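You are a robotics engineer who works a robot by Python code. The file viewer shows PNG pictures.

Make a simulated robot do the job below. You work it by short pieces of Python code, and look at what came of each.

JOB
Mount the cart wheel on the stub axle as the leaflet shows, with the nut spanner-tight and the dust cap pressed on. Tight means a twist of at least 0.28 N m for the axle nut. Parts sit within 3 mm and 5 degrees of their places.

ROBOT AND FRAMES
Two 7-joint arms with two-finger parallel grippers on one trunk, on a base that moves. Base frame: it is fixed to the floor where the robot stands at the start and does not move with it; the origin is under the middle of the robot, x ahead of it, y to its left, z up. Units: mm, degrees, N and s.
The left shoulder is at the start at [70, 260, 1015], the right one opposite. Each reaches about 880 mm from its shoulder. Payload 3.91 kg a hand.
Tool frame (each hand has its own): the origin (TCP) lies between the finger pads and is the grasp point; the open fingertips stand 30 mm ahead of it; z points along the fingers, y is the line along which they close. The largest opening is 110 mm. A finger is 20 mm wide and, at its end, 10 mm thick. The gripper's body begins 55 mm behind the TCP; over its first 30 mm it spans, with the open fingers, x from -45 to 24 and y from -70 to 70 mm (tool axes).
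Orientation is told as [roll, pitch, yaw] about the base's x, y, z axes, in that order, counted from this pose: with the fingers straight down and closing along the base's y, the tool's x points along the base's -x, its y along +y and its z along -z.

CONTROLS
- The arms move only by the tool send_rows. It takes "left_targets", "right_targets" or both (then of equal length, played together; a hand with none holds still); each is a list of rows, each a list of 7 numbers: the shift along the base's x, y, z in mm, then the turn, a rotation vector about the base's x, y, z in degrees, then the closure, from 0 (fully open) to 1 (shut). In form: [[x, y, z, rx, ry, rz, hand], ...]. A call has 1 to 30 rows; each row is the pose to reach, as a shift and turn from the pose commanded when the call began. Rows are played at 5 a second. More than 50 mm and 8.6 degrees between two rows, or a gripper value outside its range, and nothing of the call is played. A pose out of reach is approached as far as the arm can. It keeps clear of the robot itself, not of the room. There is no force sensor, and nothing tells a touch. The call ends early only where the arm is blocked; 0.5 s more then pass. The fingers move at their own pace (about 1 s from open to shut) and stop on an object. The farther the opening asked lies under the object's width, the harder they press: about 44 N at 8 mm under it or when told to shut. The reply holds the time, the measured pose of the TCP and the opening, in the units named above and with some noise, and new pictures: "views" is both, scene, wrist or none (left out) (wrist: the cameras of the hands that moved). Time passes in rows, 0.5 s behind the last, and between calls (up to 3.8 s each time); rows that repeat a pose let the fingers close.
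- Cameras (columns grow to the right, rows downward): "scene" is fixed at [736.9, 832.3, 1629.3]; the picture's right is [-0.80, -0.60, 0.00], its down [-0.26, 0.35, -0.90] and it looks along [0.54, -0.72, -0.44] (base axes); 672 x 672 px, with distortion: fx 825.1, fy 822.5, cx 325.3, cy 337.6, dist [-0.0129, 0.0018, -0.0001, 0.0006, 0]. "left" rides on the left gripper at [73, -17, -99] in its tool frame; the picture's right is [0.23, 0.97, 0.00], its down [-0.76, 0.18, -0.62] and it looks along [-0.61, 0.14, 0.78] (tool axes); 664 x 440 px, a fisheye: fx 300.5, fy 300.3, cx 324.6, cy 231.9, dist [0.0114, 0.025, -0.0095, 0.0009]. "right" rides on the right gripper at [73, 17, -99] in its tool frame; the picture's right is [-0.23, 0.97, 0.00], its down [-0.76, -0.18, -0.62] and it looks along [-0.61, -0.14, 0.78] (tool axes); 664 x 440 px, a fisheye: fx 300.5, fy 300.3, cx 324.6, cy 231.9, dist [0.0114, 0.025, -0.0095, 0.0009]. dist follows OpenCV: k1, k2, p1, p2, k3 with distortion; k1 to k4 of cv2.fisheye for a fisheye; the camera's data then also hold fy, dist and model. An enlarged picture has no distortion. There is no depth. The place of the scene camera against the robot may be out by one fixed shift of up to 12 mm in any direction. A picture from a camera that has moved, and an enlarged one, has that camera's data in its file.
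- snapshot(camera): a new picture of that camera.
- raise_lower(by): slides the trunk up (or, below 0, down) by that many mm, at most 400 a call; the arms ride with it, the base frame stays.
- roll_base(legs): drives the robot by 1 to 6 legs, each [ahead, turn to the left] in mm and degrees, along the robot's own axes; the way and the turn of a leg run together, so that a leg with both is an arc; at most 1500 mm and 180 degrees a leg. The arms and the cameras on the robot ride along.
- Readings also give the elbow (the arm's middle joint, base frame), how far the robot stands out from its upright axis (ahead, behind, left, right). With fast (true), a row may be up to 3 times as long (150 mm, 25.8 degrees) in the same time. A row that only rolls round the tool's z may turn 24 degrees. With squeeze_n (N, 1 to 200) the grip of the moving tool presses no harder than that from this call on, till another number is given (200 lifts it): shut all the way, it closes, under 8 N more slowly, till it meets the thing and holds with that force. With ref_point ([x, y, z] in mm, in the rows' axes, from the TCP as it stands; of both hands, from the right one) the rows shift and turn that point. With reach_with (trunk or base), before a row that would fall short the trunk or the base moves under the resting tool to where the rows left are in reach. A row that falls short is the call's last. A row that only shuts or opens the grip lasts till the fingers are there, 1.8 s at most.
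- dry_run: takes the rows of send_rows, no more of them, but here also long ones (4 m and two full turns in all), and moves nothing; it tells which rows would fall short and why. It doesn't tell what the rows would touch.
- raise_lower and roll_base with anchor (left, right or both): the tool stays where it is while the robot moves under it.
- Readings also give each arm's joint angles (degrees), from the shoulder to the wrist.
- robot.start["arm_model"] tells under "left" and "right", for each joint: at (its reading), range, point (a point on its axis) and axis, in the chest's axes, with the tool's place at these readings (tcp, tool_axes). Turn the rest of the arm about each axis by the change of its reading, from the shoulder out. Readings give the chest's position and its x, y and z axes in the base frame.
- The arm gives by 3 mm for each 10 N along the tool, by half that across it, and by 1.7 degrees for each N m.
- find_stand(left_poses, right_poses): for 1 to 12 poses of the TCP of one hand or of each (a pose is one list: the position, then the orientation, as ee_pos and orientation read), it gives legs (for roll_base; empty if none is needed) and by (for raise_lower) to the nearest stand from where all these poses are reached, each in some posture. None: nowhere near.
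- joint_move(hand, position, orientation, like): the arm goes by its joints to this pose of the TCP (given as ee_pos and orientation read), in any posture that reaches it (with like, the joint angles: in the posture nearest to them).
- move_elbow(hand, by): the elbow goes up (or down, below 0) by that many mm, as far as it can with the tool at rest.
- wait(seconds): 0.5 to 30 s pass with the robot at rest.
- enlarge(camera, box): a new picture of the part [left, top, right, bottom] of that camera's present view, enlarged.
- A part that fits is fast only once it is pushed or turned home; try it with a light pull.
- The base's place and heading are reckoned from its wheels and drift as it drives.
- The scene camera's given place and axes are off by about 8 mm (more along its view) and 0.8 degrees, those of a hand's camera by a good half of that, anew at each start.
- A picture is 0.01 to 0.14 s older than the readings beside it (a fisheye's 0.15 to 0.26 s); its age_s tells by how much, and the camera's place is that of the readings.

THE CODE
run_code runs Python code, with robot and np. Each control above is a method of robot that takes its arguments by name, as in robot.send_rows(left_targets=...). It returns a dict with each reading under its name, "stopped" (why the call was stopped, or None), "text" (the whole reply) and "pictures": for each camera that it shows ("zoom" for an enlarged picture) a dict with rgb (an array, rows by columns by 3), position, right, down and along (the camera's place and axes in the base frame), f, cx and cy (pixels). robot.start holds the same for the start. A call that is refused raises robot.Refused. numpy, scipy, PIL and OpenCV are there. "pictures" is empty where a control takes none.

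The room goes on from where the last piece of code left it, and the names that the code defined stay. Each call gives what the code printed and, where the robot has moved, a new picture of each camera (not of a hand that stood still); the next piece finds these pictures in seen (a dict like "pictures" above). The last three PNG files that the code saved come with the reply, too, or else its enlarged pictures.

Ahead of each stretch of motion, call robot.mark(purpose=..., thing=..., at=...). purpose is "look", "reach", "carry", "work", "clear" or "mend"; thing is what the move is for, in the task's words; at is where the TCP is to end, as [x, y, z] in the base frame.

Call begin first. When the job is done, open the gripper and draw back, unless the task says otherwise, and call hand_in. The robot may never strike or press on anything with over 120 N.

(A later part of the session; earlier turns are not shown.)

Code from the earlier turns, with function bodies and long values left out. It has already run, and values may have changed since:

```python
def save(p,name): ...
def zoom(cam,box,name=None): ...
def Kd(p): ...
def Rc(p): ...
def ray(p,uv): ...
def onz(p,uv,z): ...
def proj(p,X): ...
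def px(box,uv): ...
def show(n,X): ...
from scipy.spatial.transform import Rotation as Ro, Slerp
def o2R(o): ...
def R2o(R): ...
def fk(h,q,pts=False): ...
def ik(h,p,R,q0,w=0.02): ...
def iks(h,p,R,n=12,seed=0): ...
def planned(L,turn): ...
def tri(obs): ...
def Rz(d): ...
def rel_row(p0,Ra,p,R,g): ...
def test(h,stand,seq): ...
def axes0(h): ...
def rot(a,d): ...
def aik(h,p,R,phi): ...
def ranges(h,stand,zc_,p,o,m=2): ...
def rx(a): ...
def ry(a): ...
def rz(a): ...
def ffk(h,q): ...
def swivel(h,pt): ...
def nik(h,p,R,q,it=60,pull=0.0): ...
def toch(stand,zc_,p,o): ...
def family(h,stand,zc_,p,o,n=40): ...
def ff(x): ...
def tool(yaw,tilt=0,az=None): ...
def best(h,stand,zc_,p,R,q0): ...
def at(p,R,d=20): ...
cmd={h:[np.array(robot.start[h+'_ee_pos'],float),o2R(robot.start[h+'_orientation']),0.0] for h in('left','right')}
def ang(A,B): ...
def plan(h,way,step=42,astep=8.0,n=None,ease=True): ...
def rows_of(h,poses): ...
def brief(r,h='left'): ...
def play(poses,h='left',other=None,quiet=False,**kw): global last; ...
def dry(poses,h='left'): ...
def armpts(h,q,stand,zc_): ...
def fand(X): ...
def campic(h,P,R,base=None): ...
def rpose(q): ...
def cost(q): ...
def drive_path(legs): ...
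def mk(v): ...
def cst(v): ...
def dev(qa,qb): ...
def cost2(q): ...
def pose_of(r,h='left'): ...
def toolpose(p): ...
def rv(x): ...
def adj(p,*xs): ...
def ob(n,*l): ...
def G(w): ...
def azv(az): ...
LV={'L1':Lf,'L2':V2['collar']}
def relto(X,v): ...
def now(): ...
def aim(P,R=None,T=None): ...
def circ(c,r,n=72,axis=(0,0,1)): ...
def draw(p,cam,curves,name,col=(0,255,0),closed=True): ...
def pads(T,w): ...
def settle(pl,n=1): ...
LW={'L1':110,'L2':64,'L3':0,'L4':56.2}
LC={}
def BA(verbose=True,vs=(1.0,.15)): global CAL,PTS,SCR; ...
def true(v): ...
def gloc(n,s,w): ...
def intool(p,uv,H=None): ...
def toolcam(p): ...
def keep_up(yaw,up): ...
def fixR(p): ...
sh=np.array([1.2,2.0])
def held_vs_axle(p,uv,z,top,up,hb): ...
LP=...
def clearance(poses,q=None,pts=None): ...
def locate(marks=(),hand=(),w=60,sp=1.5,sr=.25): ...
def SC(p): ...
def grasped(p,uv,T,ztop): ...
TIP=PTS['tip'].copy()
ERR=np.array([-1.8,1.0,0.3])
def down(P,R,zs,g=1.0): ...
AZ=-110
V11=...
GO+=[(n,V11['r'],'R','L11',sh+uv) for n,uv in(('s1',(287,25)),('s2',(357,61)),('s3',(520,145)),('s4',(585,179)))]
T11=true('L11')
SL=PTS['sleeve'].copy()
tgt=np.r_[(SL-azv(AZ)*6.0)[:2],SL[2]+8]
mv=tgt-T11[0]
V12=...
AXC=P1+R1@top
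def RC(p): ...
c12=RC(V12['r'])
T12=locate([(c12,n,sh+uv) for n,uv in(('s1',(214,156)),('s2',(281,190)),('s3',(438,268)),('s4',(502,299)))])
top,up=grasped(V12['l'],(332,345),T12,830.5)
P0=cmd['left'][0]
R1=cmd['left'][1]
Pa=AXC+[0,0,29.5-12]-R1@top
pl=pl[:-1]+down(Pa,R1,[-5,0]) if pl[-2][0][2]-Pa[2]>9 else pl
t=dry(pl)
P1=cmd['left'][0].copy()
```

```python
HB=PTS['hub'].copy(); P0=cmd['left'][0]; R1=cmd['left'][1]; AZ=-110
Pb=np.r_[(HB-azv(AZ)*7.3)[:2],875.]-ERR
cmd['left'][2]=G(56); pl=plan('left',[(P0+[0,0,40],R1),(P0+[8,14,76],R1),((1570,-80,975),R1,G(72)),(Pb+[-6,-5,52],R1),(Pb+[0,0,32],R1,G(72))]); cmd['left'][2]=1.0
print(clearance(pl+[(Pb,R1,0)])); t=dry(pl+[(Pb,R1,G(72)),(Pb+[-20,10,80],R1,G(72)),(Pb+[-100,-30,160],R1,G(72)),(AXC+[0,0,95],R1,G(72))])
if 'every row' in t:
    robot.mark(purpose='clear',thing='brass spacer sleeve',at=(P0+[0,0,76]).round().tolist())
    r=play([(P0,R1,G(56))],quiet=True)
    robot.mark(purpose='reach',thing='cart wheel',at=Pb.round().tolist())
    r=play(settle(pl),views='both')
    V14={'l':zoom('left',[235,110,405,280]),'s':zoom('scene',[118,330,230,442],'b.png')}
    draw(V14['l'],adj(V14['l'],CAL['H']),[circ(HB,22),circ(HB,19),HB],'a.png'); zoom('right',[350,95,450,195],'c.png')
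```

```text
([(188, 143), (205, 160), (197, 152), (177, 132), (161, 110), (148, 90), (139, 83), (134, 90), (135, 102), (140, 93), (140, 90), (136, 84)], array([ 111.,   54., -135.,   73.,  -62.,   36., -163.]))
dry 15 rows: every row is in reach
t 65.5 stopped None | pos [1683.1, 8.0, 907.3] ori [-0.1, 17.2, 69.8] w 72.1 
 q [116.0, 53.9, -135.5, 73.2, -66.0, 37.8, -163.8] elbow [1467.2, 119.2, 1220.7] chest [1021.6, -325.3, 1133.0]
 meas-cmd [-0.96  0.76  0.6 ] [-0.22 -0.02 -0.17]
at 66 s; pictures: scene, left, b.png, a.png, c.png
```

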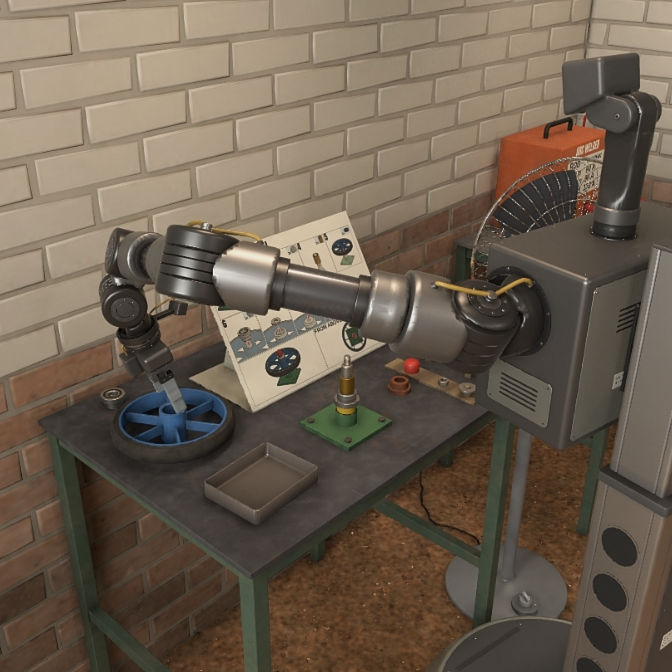

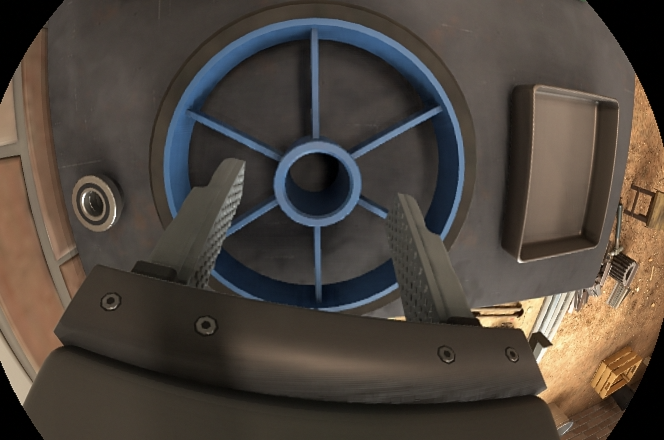

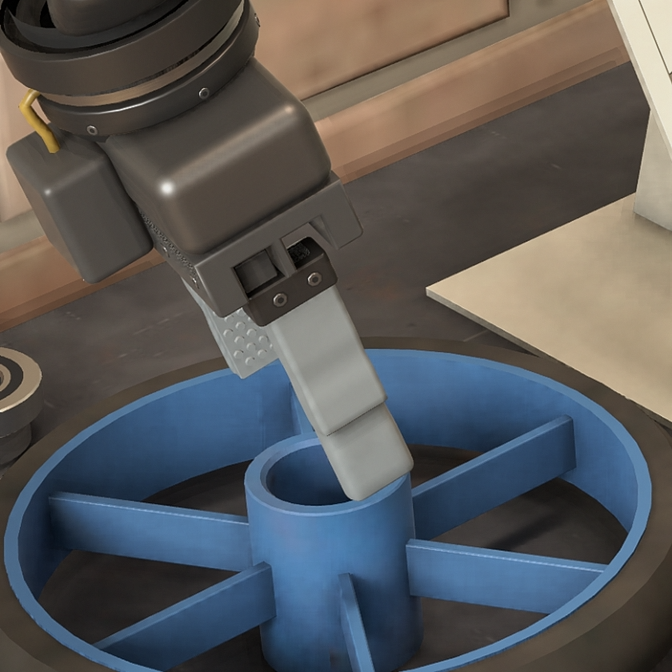

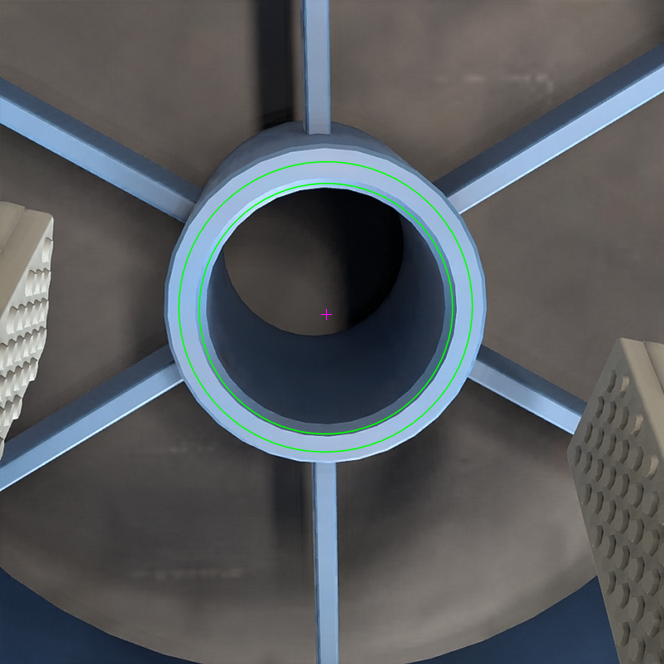

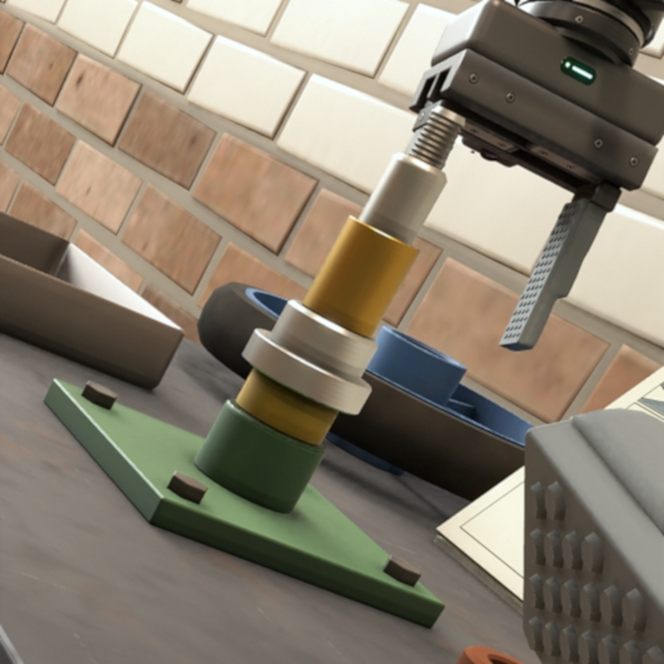

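```python
c14=SC(V14['s']); T14=locate([(c14,'c+-',(280,300)),(c14,'c++',(314,279))],[(V14['l'],HB,(327,311))],w=72.1)
print('spoke top',onz(c14,(408,543),841.8)-HB, tri([(c14,(345,574)),(adj(V14['l'],CAL['H']),(490,370))]))
mv=np.r_[(HB-azv(AZ)*7.3)[:2],875.2]-T14[0]; print(mv)
Pg=cmd['left'][0]+mv; Rg=cmd['left'][1]
pl=plan('left',[(Pg,Rg,G(62))],step=15)
r=play(pl+[pl[-1],(Pg,Rg,1.0)],views='both',squeeze_n=35)
V15={'l':zoom('left',[235,110,405,280],'a.png'),'s':zoom('scene',[118,330,230,442],'b.png')}
```

```text
located-cmd [-0.69  2.04  0.74] [ 0.05  0.01 -0.16] res [-0.5 -0.   0.3  0.1 -0.2  0.3]
spoke top [-24.91762624  -6.82664397 -18.31260115] (array([1654.03680785,   19.33951016,  844.23626352]), [0.97, 0.97])
[ -1.113044    -1.04422715 -32.23662953]
t 67.6 stopped None | pos [1680.9, 7.4, 874.9] ori [-0.1, 17.0, 69.8] w 46.4 
 q [111.7, 54.6, -134.4, 73.8, -62.2, 35.2, -162.5] elbow [1473.7, 119.9, 1199.1] chest [1021.6, -325.2, 1133.0]
 meas-cmd [-2.05  1.2   0.44] [-0.03 -0.09 -0.17]
at 68 s; pictures: scene, left, a.png, b.png
```

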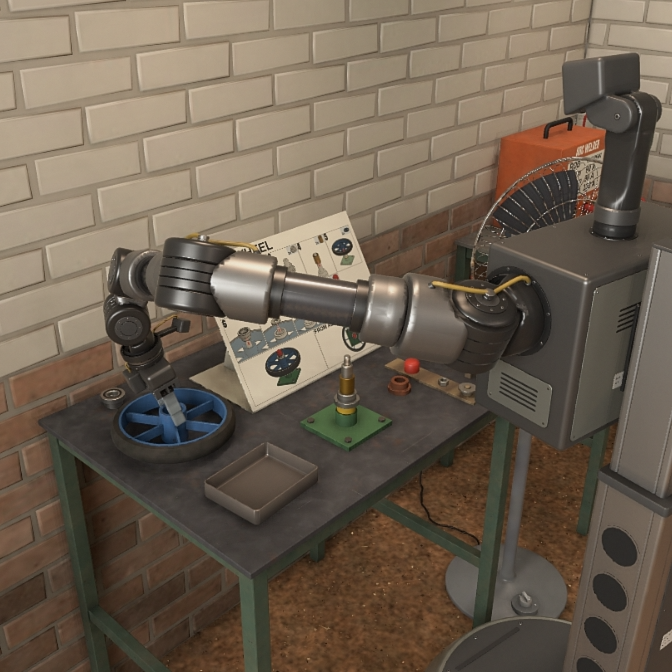

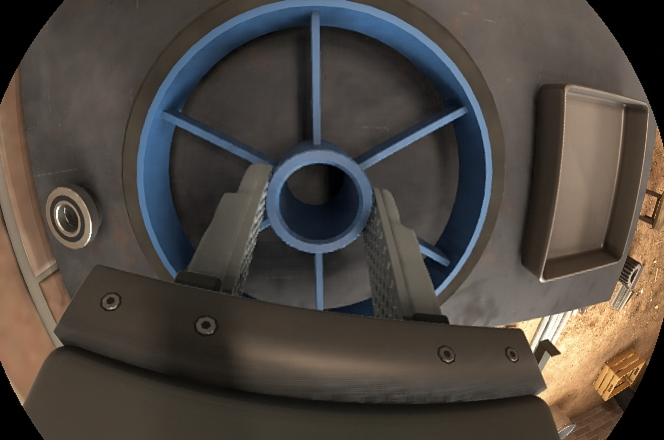

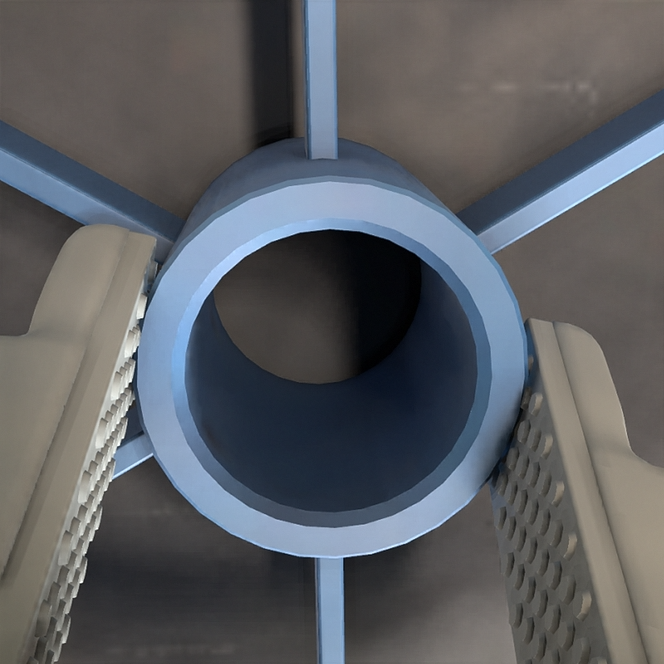

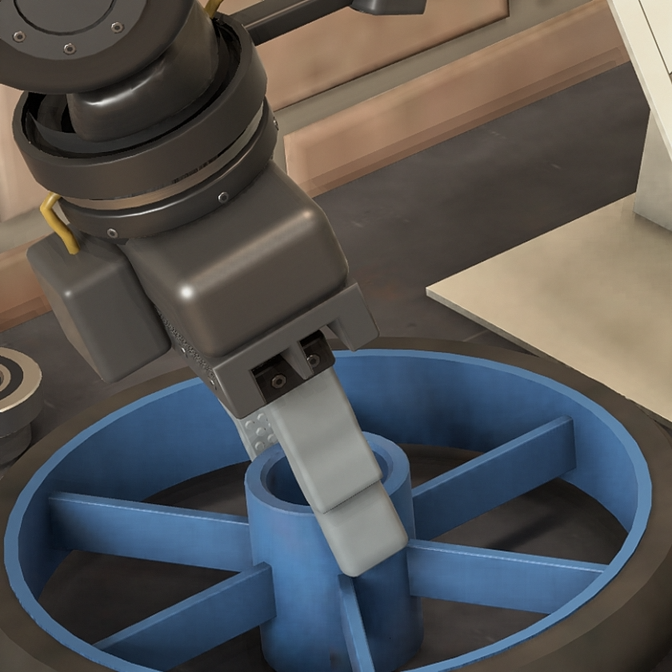

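```python
c15=SC(V15['s']); T15=locate([(c15,'c+-',(279,381)),(c15,'c++',(313,359))],[(V15['l'],HB,(332,376))],w=46.4)
top,up=grasped(V15['l'],(332,376),T15,HB[2])
draw(V15['l'],toolcam(V15['l']),[circ(top,19.3,axis=up),circ(top-up*58.5,17.6,axis=up),circ(top-up*1,23.6,axis=up)],'a.png')
V15['rim']=zoom('left',[110,0,520,330])
P0=cmd['left'][0]; R1=cmd['left'][1]; Pa=AXC+[0,0,21]-R1@top
pl=plan('left',[(P0+[-4,3,35],R1),((1630,5,975),R1),((1540,-95,1045),R1),(Pa+[12,16,66],R1),(Pa+[0,0,48],R1),(Pa,R1)],step=32)
pl=pl[:-1]+down(Pa,R1,[-4,0]) if pl[-2][0][2]-Pa[2]>9 else pl
print([p[0].round().tolist() for p in pl])
print('wheel to leaflet',[round(np.min(np.linalg.norm(circ(p+R@top-[0,0,30],111)[:,None]-LP[None],axis=2))) for p,R,g in pl])
t=dry(pl)
if 'every row' in t:
    robot.mark(purpose='carry',thing='cart wheel',at=(Pa-[0,0,50]).round().tolist()); r=play(settle(pl),views='both')
    V16={'l':zoom('left',[235,110,405,280]),'rim':zoom('left',[110,0,520,330]),'r':zoom('right',[340,40,480,180],'c.png')}
    dz=-21; draw(V16['l'],toolcam(V16['l']),[circ(top+up*dz,5,axis=up),circ(top+up*(dz-19.5),10,axis=up),circ(top,19.3,axis=up),circ(top-up*58.5,17.6,axis=up),circ(top+up*(dz-74),17.2,axis=up)],'b.png')
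```

```text
located-cmd [-0.87  2.22  0.87] [ 0.17 -0.2   0.04] res [-0.9 -0.6 -0.6  0.5 -0.9  1.3]
top in tool [ 3.120e+00 -1.000e-02  1.683e+01] world [1.6794e+03 1.0000e+00 8.6010e+02] up [ 0.289 -0.002 -0.957]
[[1682.0, 8.0, 893.0], [1674.0, 9.0, 923.0], [1656.0, 8.0, 949.0], [1634.0, 6.0, 971.0], [1613.0, -3.0, 993.0], [1595.0, -21.0, 1011.0], [1578.0, -42.0, 1026.0], [1561.0, -66.0, 1038.0], [1543.0, -91.0, 1045.0], [1524.0, -116.0, 1046.0], [1506.0, -141.0, 1047.0], [1488.0, -167.0, 1048.0], [1470.0, -193.0, 1048.0], [1458.0, -208.0, 1026.0], [1458.0, -208.0, 995.0], [1458.0, -208.0, 986.0], [1458.0, -208.0, 982.0]]
wheel to leaflet [39, 37, 38, 44, 50, 53, 56, 63, 72, 84, 98, 111, 124, 121, 105, 101, 99]
dry 17 rows: every row is in reach
t 72.1 stopped None | pos [1456.1, -206.1, 982.7] ori [0.0, 16.7, 70.1] w 46.6 
 q [125.3, 50.8, -113.6, 137.9, -59.4, 19.4, -92.6] elbow [1456.9, 106.8, 1274.2] chest [1023.3, -324.5, 1135.3]
 meas-cmd [-2.2   1.81  0.69] [ 0.28 -0.1   0.1 ]
at 72 s; pictures: scene, left, a.png, c.png, b.png
```

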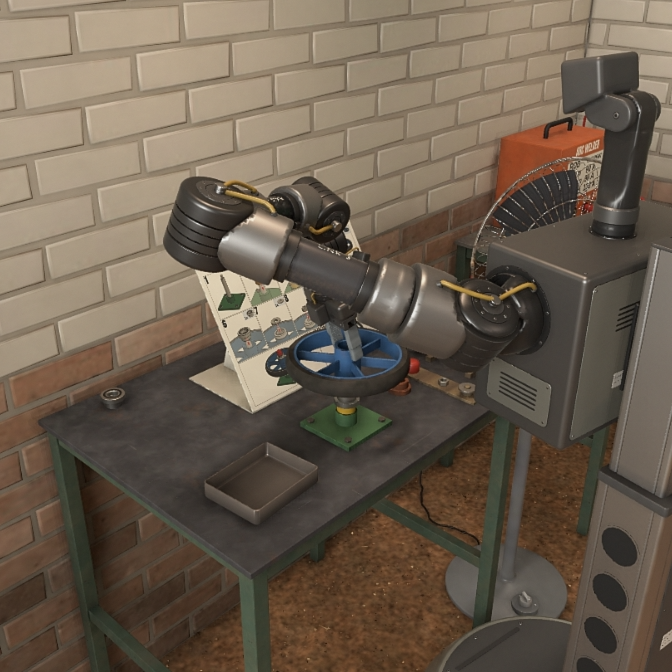

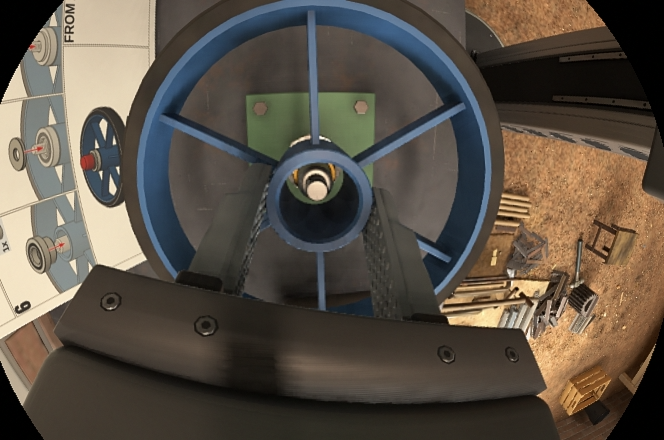

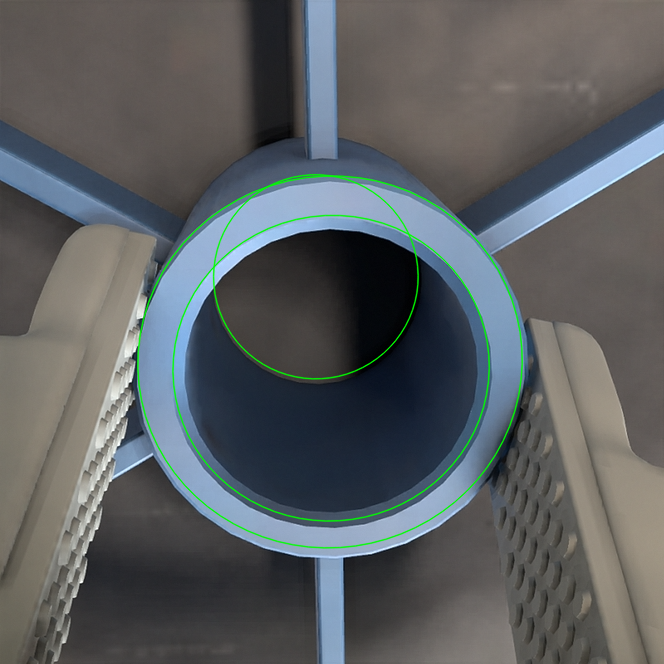

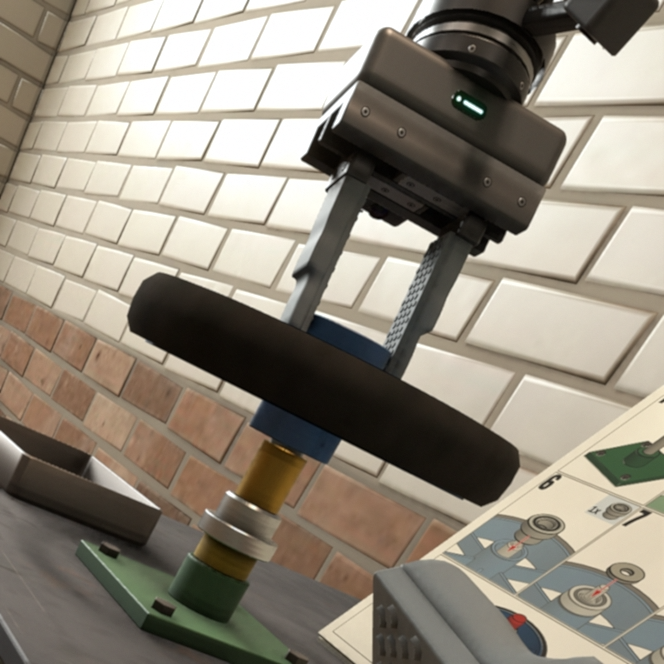

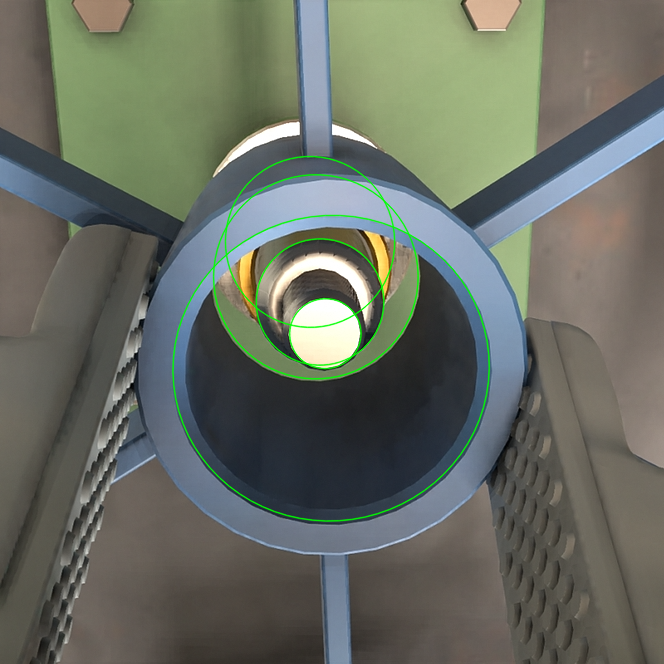

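```python
P1=cmd['left'][0].copy()
r=play(down(P1,R1,[8,19,28,33,36,39,42,46,49.5,50.5]),views='wrist')
V17={'l':zoom('left',[235,110,405,280],'a.png'),'r':fixR(zoom('right',[350,95,450,195],'b.png')),'s':zoom('scene',[280,320,415,455],'c.png')}
```

```text
t 74.3 stopped None | pos [1456.6, -207.3, 935.7] ori [0.0, 16.9, 70.1] w 46.5 
 q [118.3, 50.4, -116.7, 137.6, -57.1, 10.9, -95.8] elbow [1472.6, 95.6, 1250.1] chest [1022.2, -325.1, 1136.4]
 meas-cmd [-1.7   0.61  4.19] [ 0.09 -0.03  0.1 ]
at 74 s; pictures: scene, left, a.png, b.png, c.png
```

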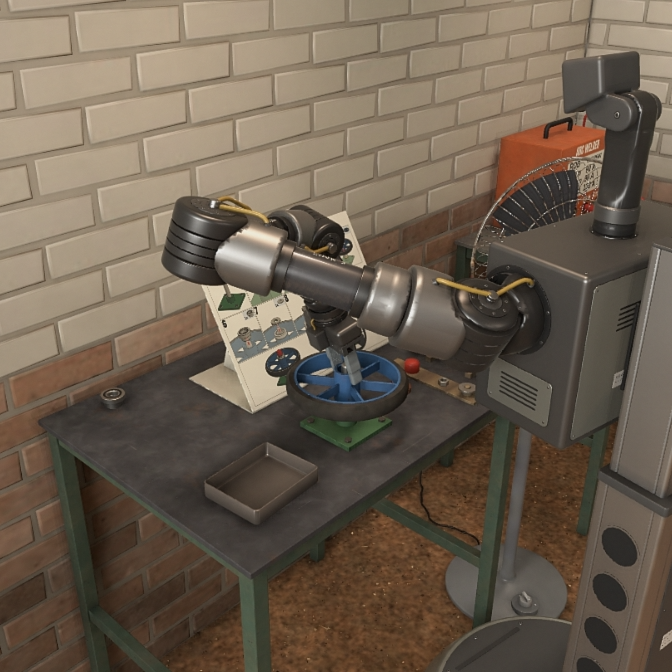

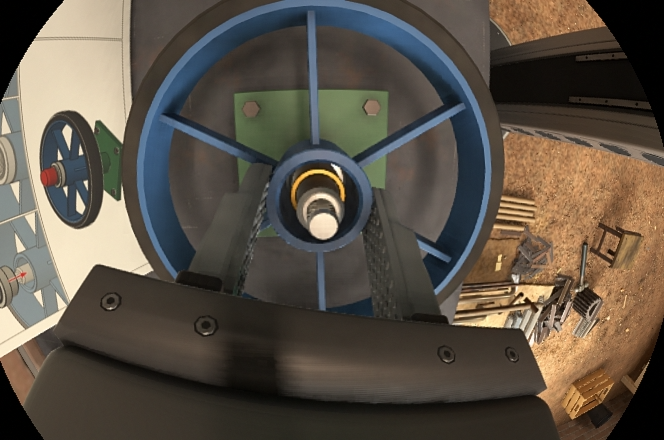

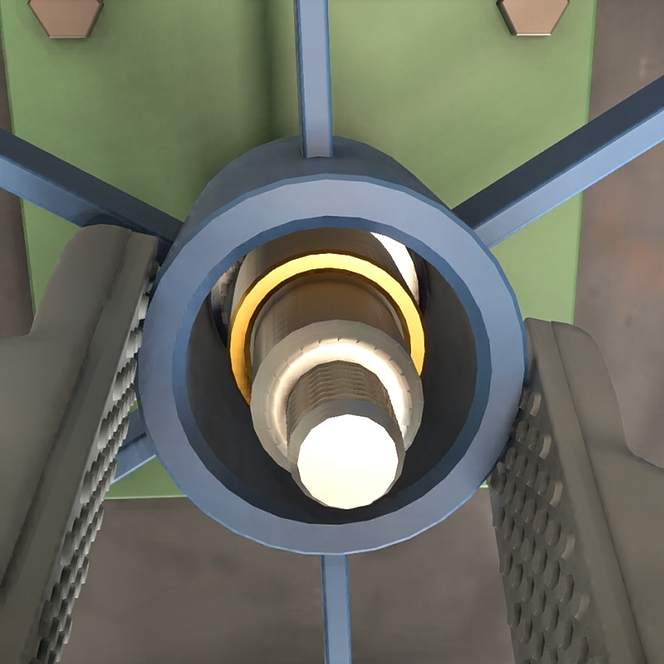

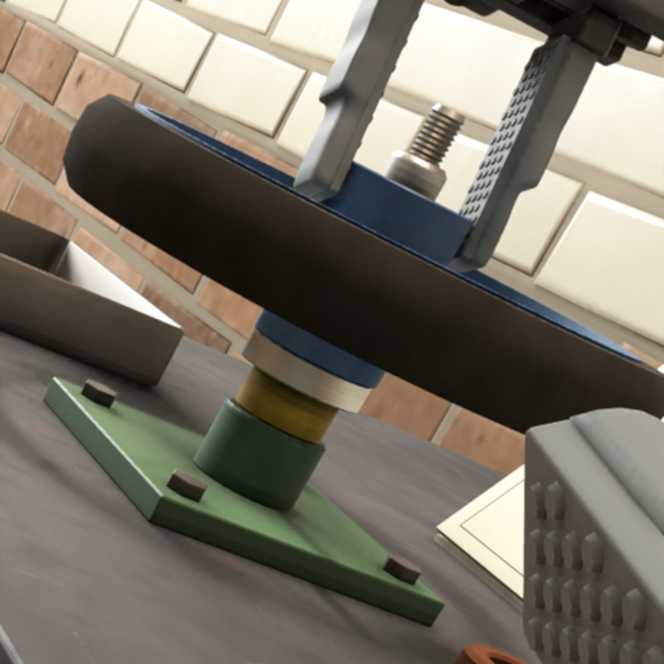

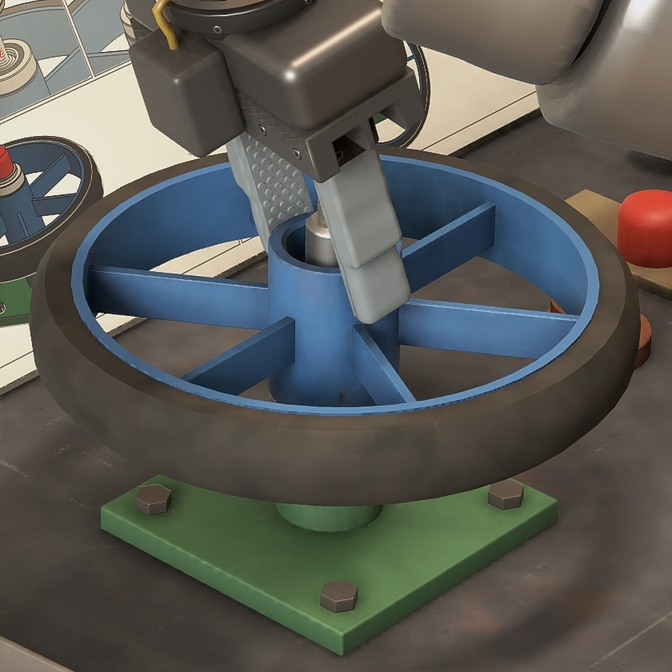

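```python
OBR=PTS['outer'].copy(); P0=cmd['left'][0]; R1=cmd['left'][1]; AZ=-35; Rb=tool(AZ-180,17)
Pb=np.r_[(OBR-azv(AZ)*8.4)[:2],844.7]-[-1.0,1.8,0.5]
cmd['left'][2]=G(72); pl=plan('left',[(P0+[0,0,35],R1),(P0+[14,18,62],R1),((1640,-10,990),tool(-255,17)),((1790,12,925),tool(-222,17)),(Pb+[-3,0,46],Rb),(Pb+[0,0,30],Rb,G(72))]); cmd['left'][2]=1.0
print(clearance(pl+[(Pb,Rb,0)])); t=dry(pl+[(Pb,Rb,G(72))])
if 'every row' in t:
    robot.mark(purpose='clear',thing='cart wheel',at=(P0+[0,0,62]).round().tolist())
    r=play([(P0+[0,0,2],R1,G(72))],quiet=True)
    robot.mark(purpose='reach',thing='outer bearing',at=Pb.round().tolist())
    r=play(settle(pl),views='both')
    V18={'l':zoom('left',[235,110,405,280]),'s':zoom('scene',[55,315,167,427],'b.png')}
    draw(V18['l'],adj(V18['l'],CAL['H']),[circ(OBR,22),circ(OBR,11.7),OBR],'a.png'); V18['r']=zoom('right',[350,95,450,195])
    cr=RC(V18['r']); draw(V18['r'],cr,[circ([TIP[0],TIP[1],z],rr) for z,rr in((TIP[2],5),(927.5,9),(919,23),(859,23),(849,17),(833.6,19))],'c.png')
```

```text
([(198, 153), (208, 163), (194, 145), (183, 126), (177, 112), (175, 112), (175, 124), (172, 121), (161, 113), (150, 104), (140, 110), (133, 111), (127, 115), (102, 120), (94, 126), (89, 135)], array([  92.,   33., -131.,   25.,  -51.,   40.,  -97.]))
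dry 16 rows: every row is in reach
t 79.7 stopped None | pos [1848.1, -2.8, 875.6] ori [0.0, 17.0, 144.9] w 72.1 
 q [95.5, 34.2, -129.7, 27.9, -54.9, 38.8, -99.2] elbow [1532.2, -8.1, 1149.1] chest [1022.1, -325.2, 1135.8]
 meas-cmd [-1.33  1.29  1.4 ] [-0.  -0.  -0.1]
at 80 s; pictures: scene, left, b.png, a.png, c.png
```

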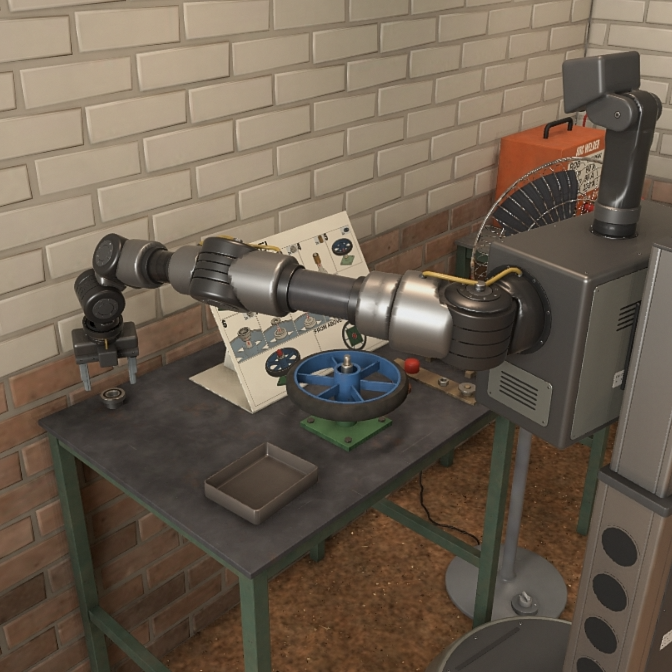

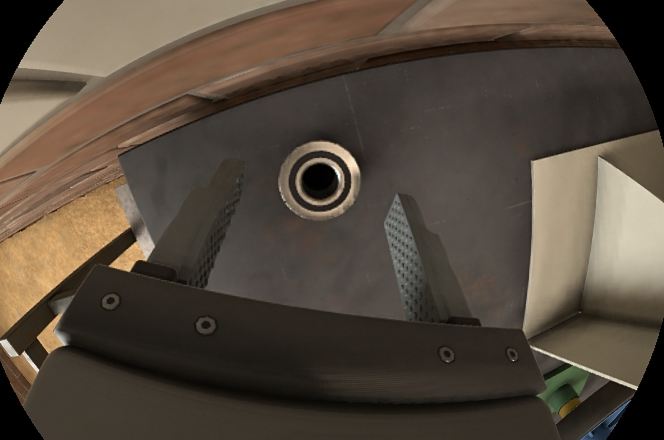

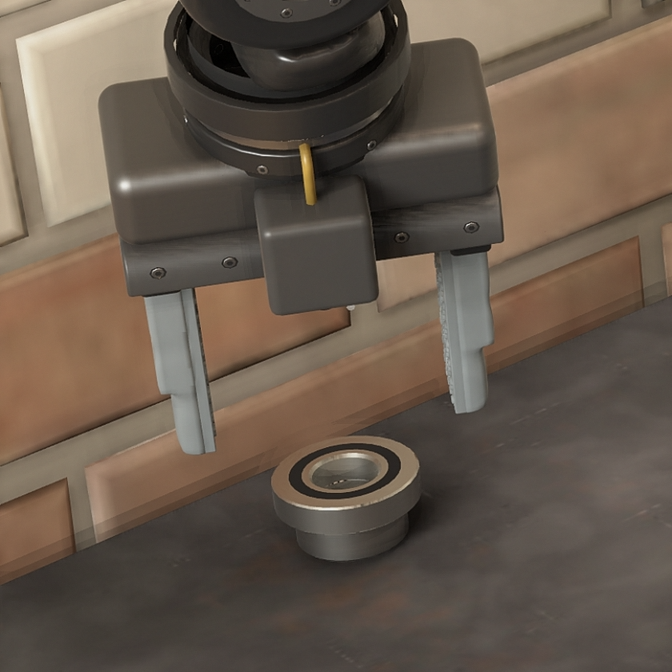

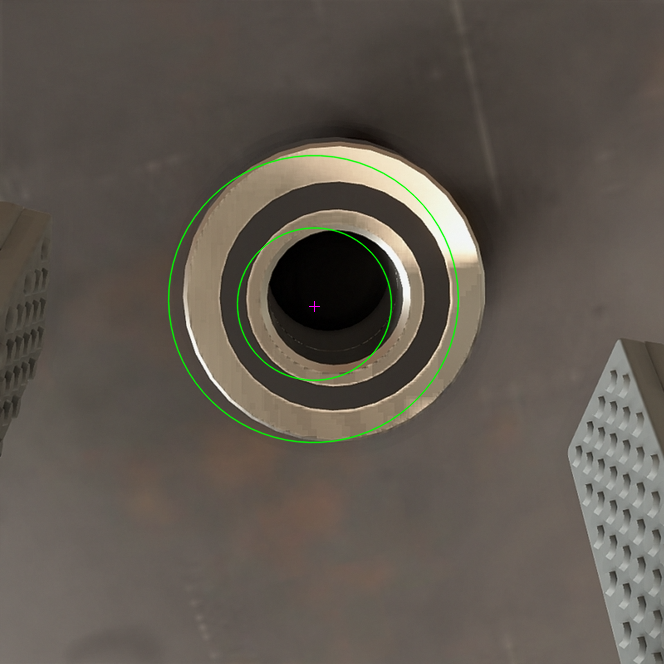

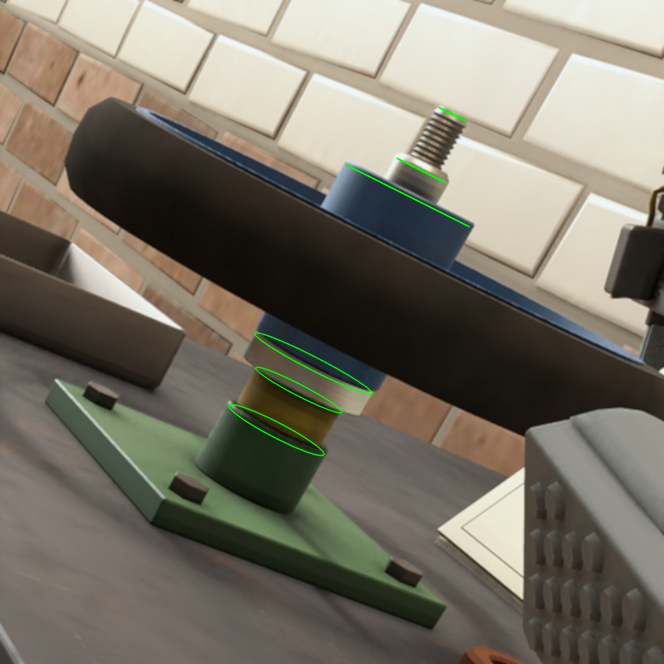

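```python
c18=SC(V18['s']); print(proj(c18,OBR)); T18=locate([(c18,n,uv) for n,uv in(('b4',(157,273)),('b3',(230,262)),('b2',(402,238)),('b1',(471,228)))],[(V18['l'],OBR,(336,299))])
mv=np.r_[(OBR-azv(AZ)*8.4)[:2],844.5]-T18[0]; print(mv)
Pg=cmd['left'][0]+mv; Rg=cmd['left'][1]
pl=plan('left',[(Pg+[0,0,14],Rg),(Pg,Rg,G(62))],step=15)
r=play(pl+[pl[-1],(Pg,Rg,1.0)],views='both',squeeze_n=15)
V19={'l':zoom('left',[235,110,405,280],'a.png'),'s':zoom('scene',[55,315,167,427],'b.png')}
```

```text
[344.5673388 470.9743339]
located-cmd [-1.43  3.71  1.86] [ 0.3  -0.02 -0.07] res [-0.  -0.1 -0.9  0.5 -0.3 -0.   0.5  0.  -1.2  0.2]
[  0.43354163  -1.90535088 -31.55575652]
t 82.6 stopped None | pos [1847.3, -4.2, 843.9] ori [0.0, 16.9, 144.9] w 45.2 
 q [91.4, 32.9, -130.3, 25.2, -51.0, 39.9, -97.4] elbow [1535.7, -18.5, 1124.9] chest [1021.9, -324.8, 1135.9]
 meas-cmd [-2.56  1.79  1.26] [ 0.06  0.08 -0.1 ]
at 83 s; pictures: scene, left, a.png, b.png
```

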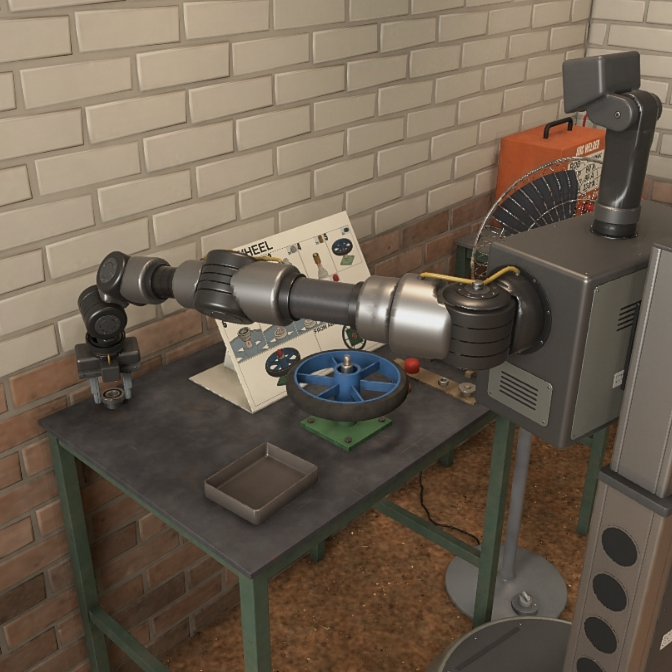

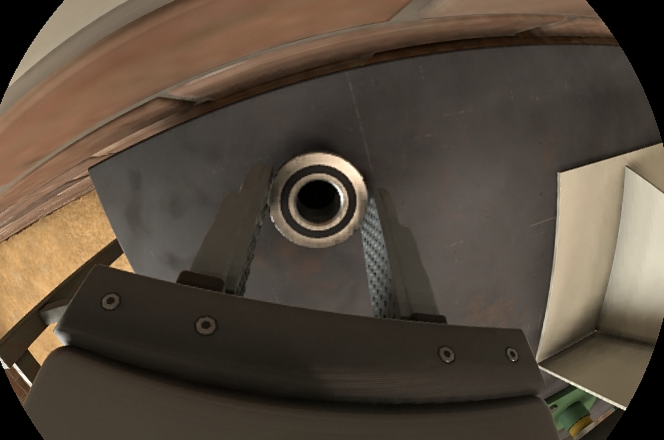

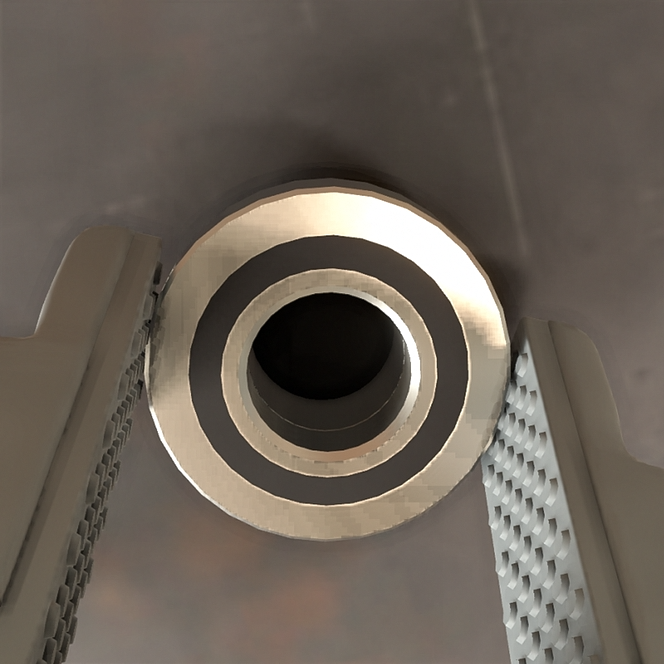

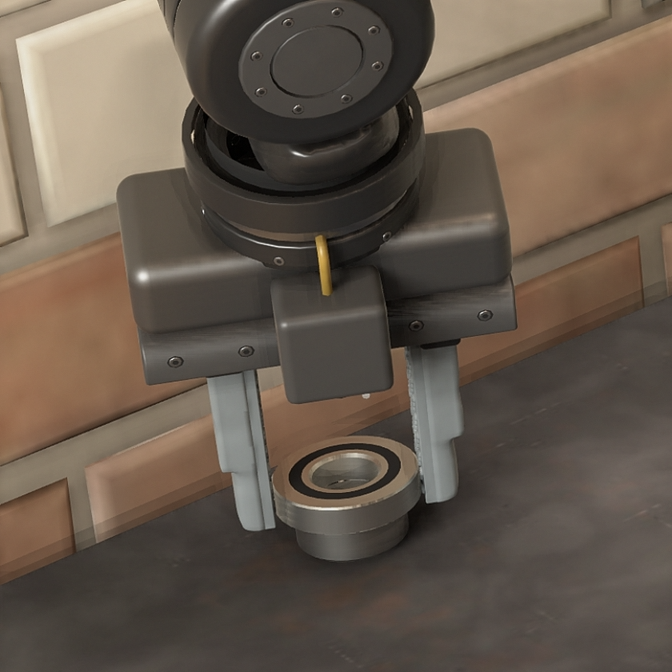

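```python
c19=SC(V19['s']); T19=locate([(c19,n,uv) for n,uv in(('b4',(175,362)),('b3',(246,351)),('b2',(416,326)),('b1',(485,315)))],[(V19['l'],OBR,(330,375))])
top,up=grasped(V19['l'],(330,375),T19,OBR[2])
draw(V19['l'],toolcam(V19['l']),[circ(top,13.4,axis=up),circ(top,17.4,axis=up),circ(top-up*23,10.5,axis=up)],'a.png')
R0g=cmd['left'][1]; P0=cmd['left'][0]; Ra=keep_up(-290,up); Pa=AXC+[0,0,24-12]-Ra@top
pl=plan('left',[(P0+[-6,2,40],R0g),((1760,10,945),keep_up(-226,up)),((1620,-30,1005),keep_up(-258,up)),(Pa+[16,20,44],keep_up(-287,up)),(Pa+[0,0,26],Ra),(Pa,Ra)],step=40)
pl=pl[:-1]+down(Pa,Ra,[-4,0]) if pl[-2][0][2]-Pa[2]>9 else pl
print([p[0].round().tolist() for p in pl[-6:]]); print(clearance(pl)); t=dry(pl)
if 'every row' in t:
    robot.mark(purpose='carry',thing='outer bearing',at=(Pa-[0,0,29]).round().tolist()); r=play(settle(pl),views='both')
    V20={'l':zoom('left',[235,110,405,280]),'r':zoom('right',[375,75,455,155],'c.png')}
    dz=-12; draw(V20['l'],toolcam(V20['l']),[circ(top+up*dz,5,axis=up),circ(top+up*(dz-19.5),10,axis=up),circ(top,13.4,axis=up)],'b.png')
```

```text
located-cmd [-0.23  2.81  1.36] [ 0.09  0.05 -0.13] res [-0.3 -0.  -0.3  0.3  0.1 -0.2  0.2  0.3 -0.6 -0. ]
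top in tool [ 1.14  0.13 20.11] world [1855.2   -7.3  825.1] up [ 0.291 -0.001 -0.957]
[[1519.0, -130.0, 1019.0], [1496.0, -161.0, 1020.0], [1471.0, -192.0, 1020.0], [1458.0, -209.0, 992.0], [1458.0, -209.0, 981.0], [1458.0, -209.0, 977.0]]
([(93, 126), (120, 114), (126, 109), (133, 109), (142, 108), (150, 103), (159, 110), (169, 120), (176, 121), (181, 116), (187, 121), (195, 137), (207, 156), (222, 174), (216, 171), (210, 165), (208, 163)], array([ 126.,   50., -116.,  137.,  -58.,   19.,  -94.]))
dry 17 rows: every row is in reach
t 86.6 stopped None | pos [1457.4, -207.2, 976.4] ori [0.4, 17.1, 70.4] w 45.2 
 q [122.0, 51.5, -110.1, 137.3, -61.6, 19.2, -93.3] elbow [1461.5, 106.0, 1260.4] chest [1022.3, -324.3, 1133.3]
 meas-cmd [-0.71  1.64 -0.33] [0.04 0.39 0.28]
at 87 s; pictures: scene, left, a.png, c.png, b.png
```

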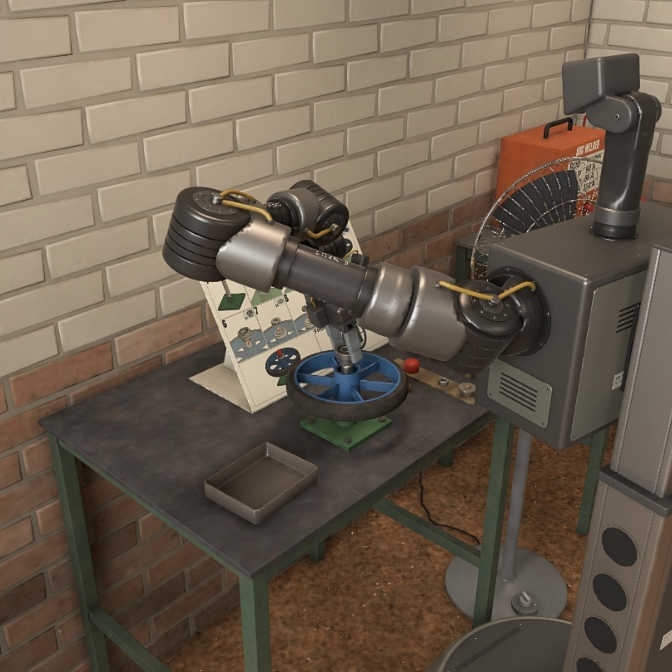

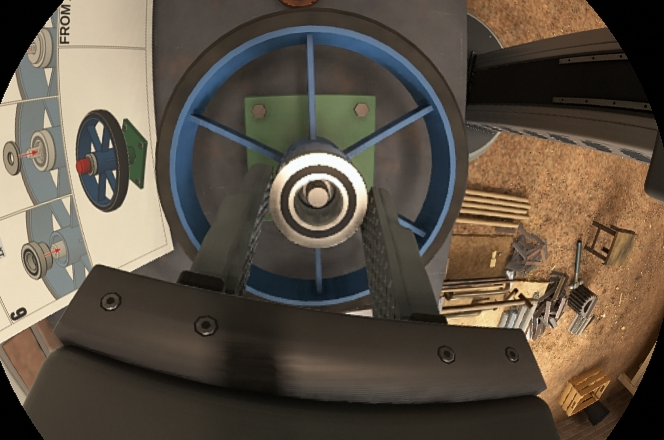

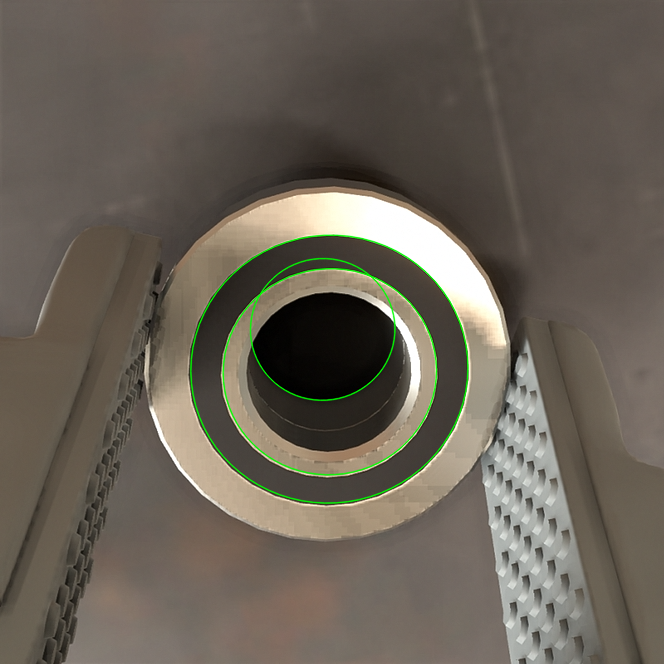

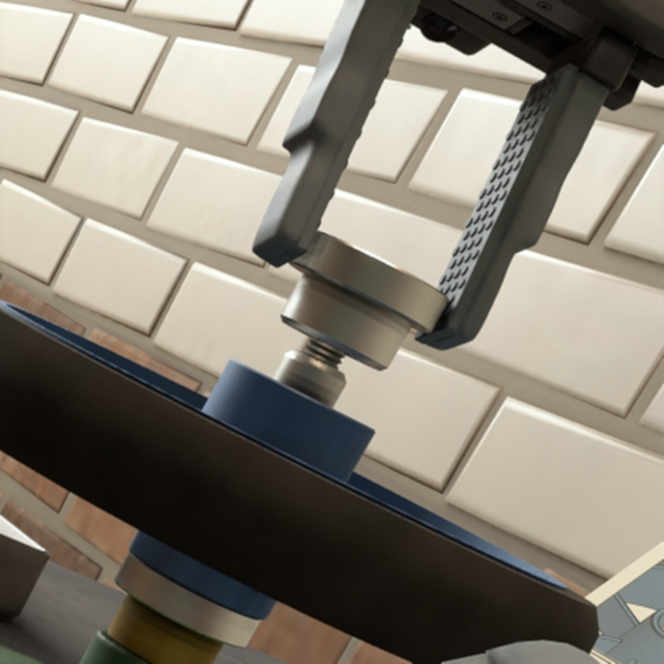

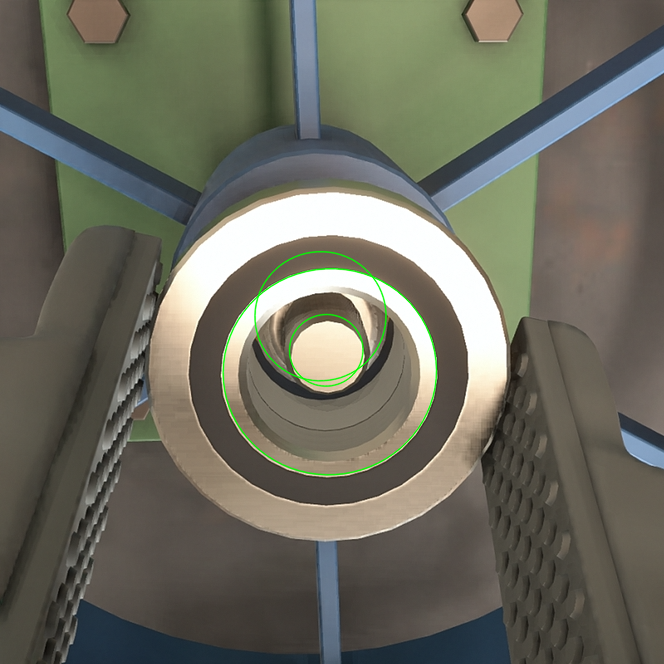

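```python
e=held_vs_axle(V20['l'],(326.5,356),dz,top,up,0); print(e)
P1=cmd['left'][0]+[e[0],e[1],0]; R1=cmd['left'][1]
r=play(down(P1,R1,[2,5,8,12,15,18,23,27,29.5,30.5]),views='wrist')
V21={'l':zoom('left',[235,110,405,280],'a.png'),'r':zoom('right',[375,75,455,155],'b.png'),'s':zoom('scene',[295,315,395,415],'c.png')}
```

```text
[ 0.01545692  0.80722869 -0.00099512]
t 88.9 stopped None | pos [1456.2, -209.0, 951.1] ori [0.1, 17.1, 70.2] w 45.2 
 q [117.8, 51.7, -111.1, 137.6, -60.8, 14.4, -94.7] elbow [1469.2, 100.2, 1245.6] chest [1022.1, -326.4, 1134.7]
 meas-cmd [-1.93 -0.97  4.87] [-0.06  0.12  0.17]
at 89 s; pictures: scene, left, a.png, b.png, c.png
```

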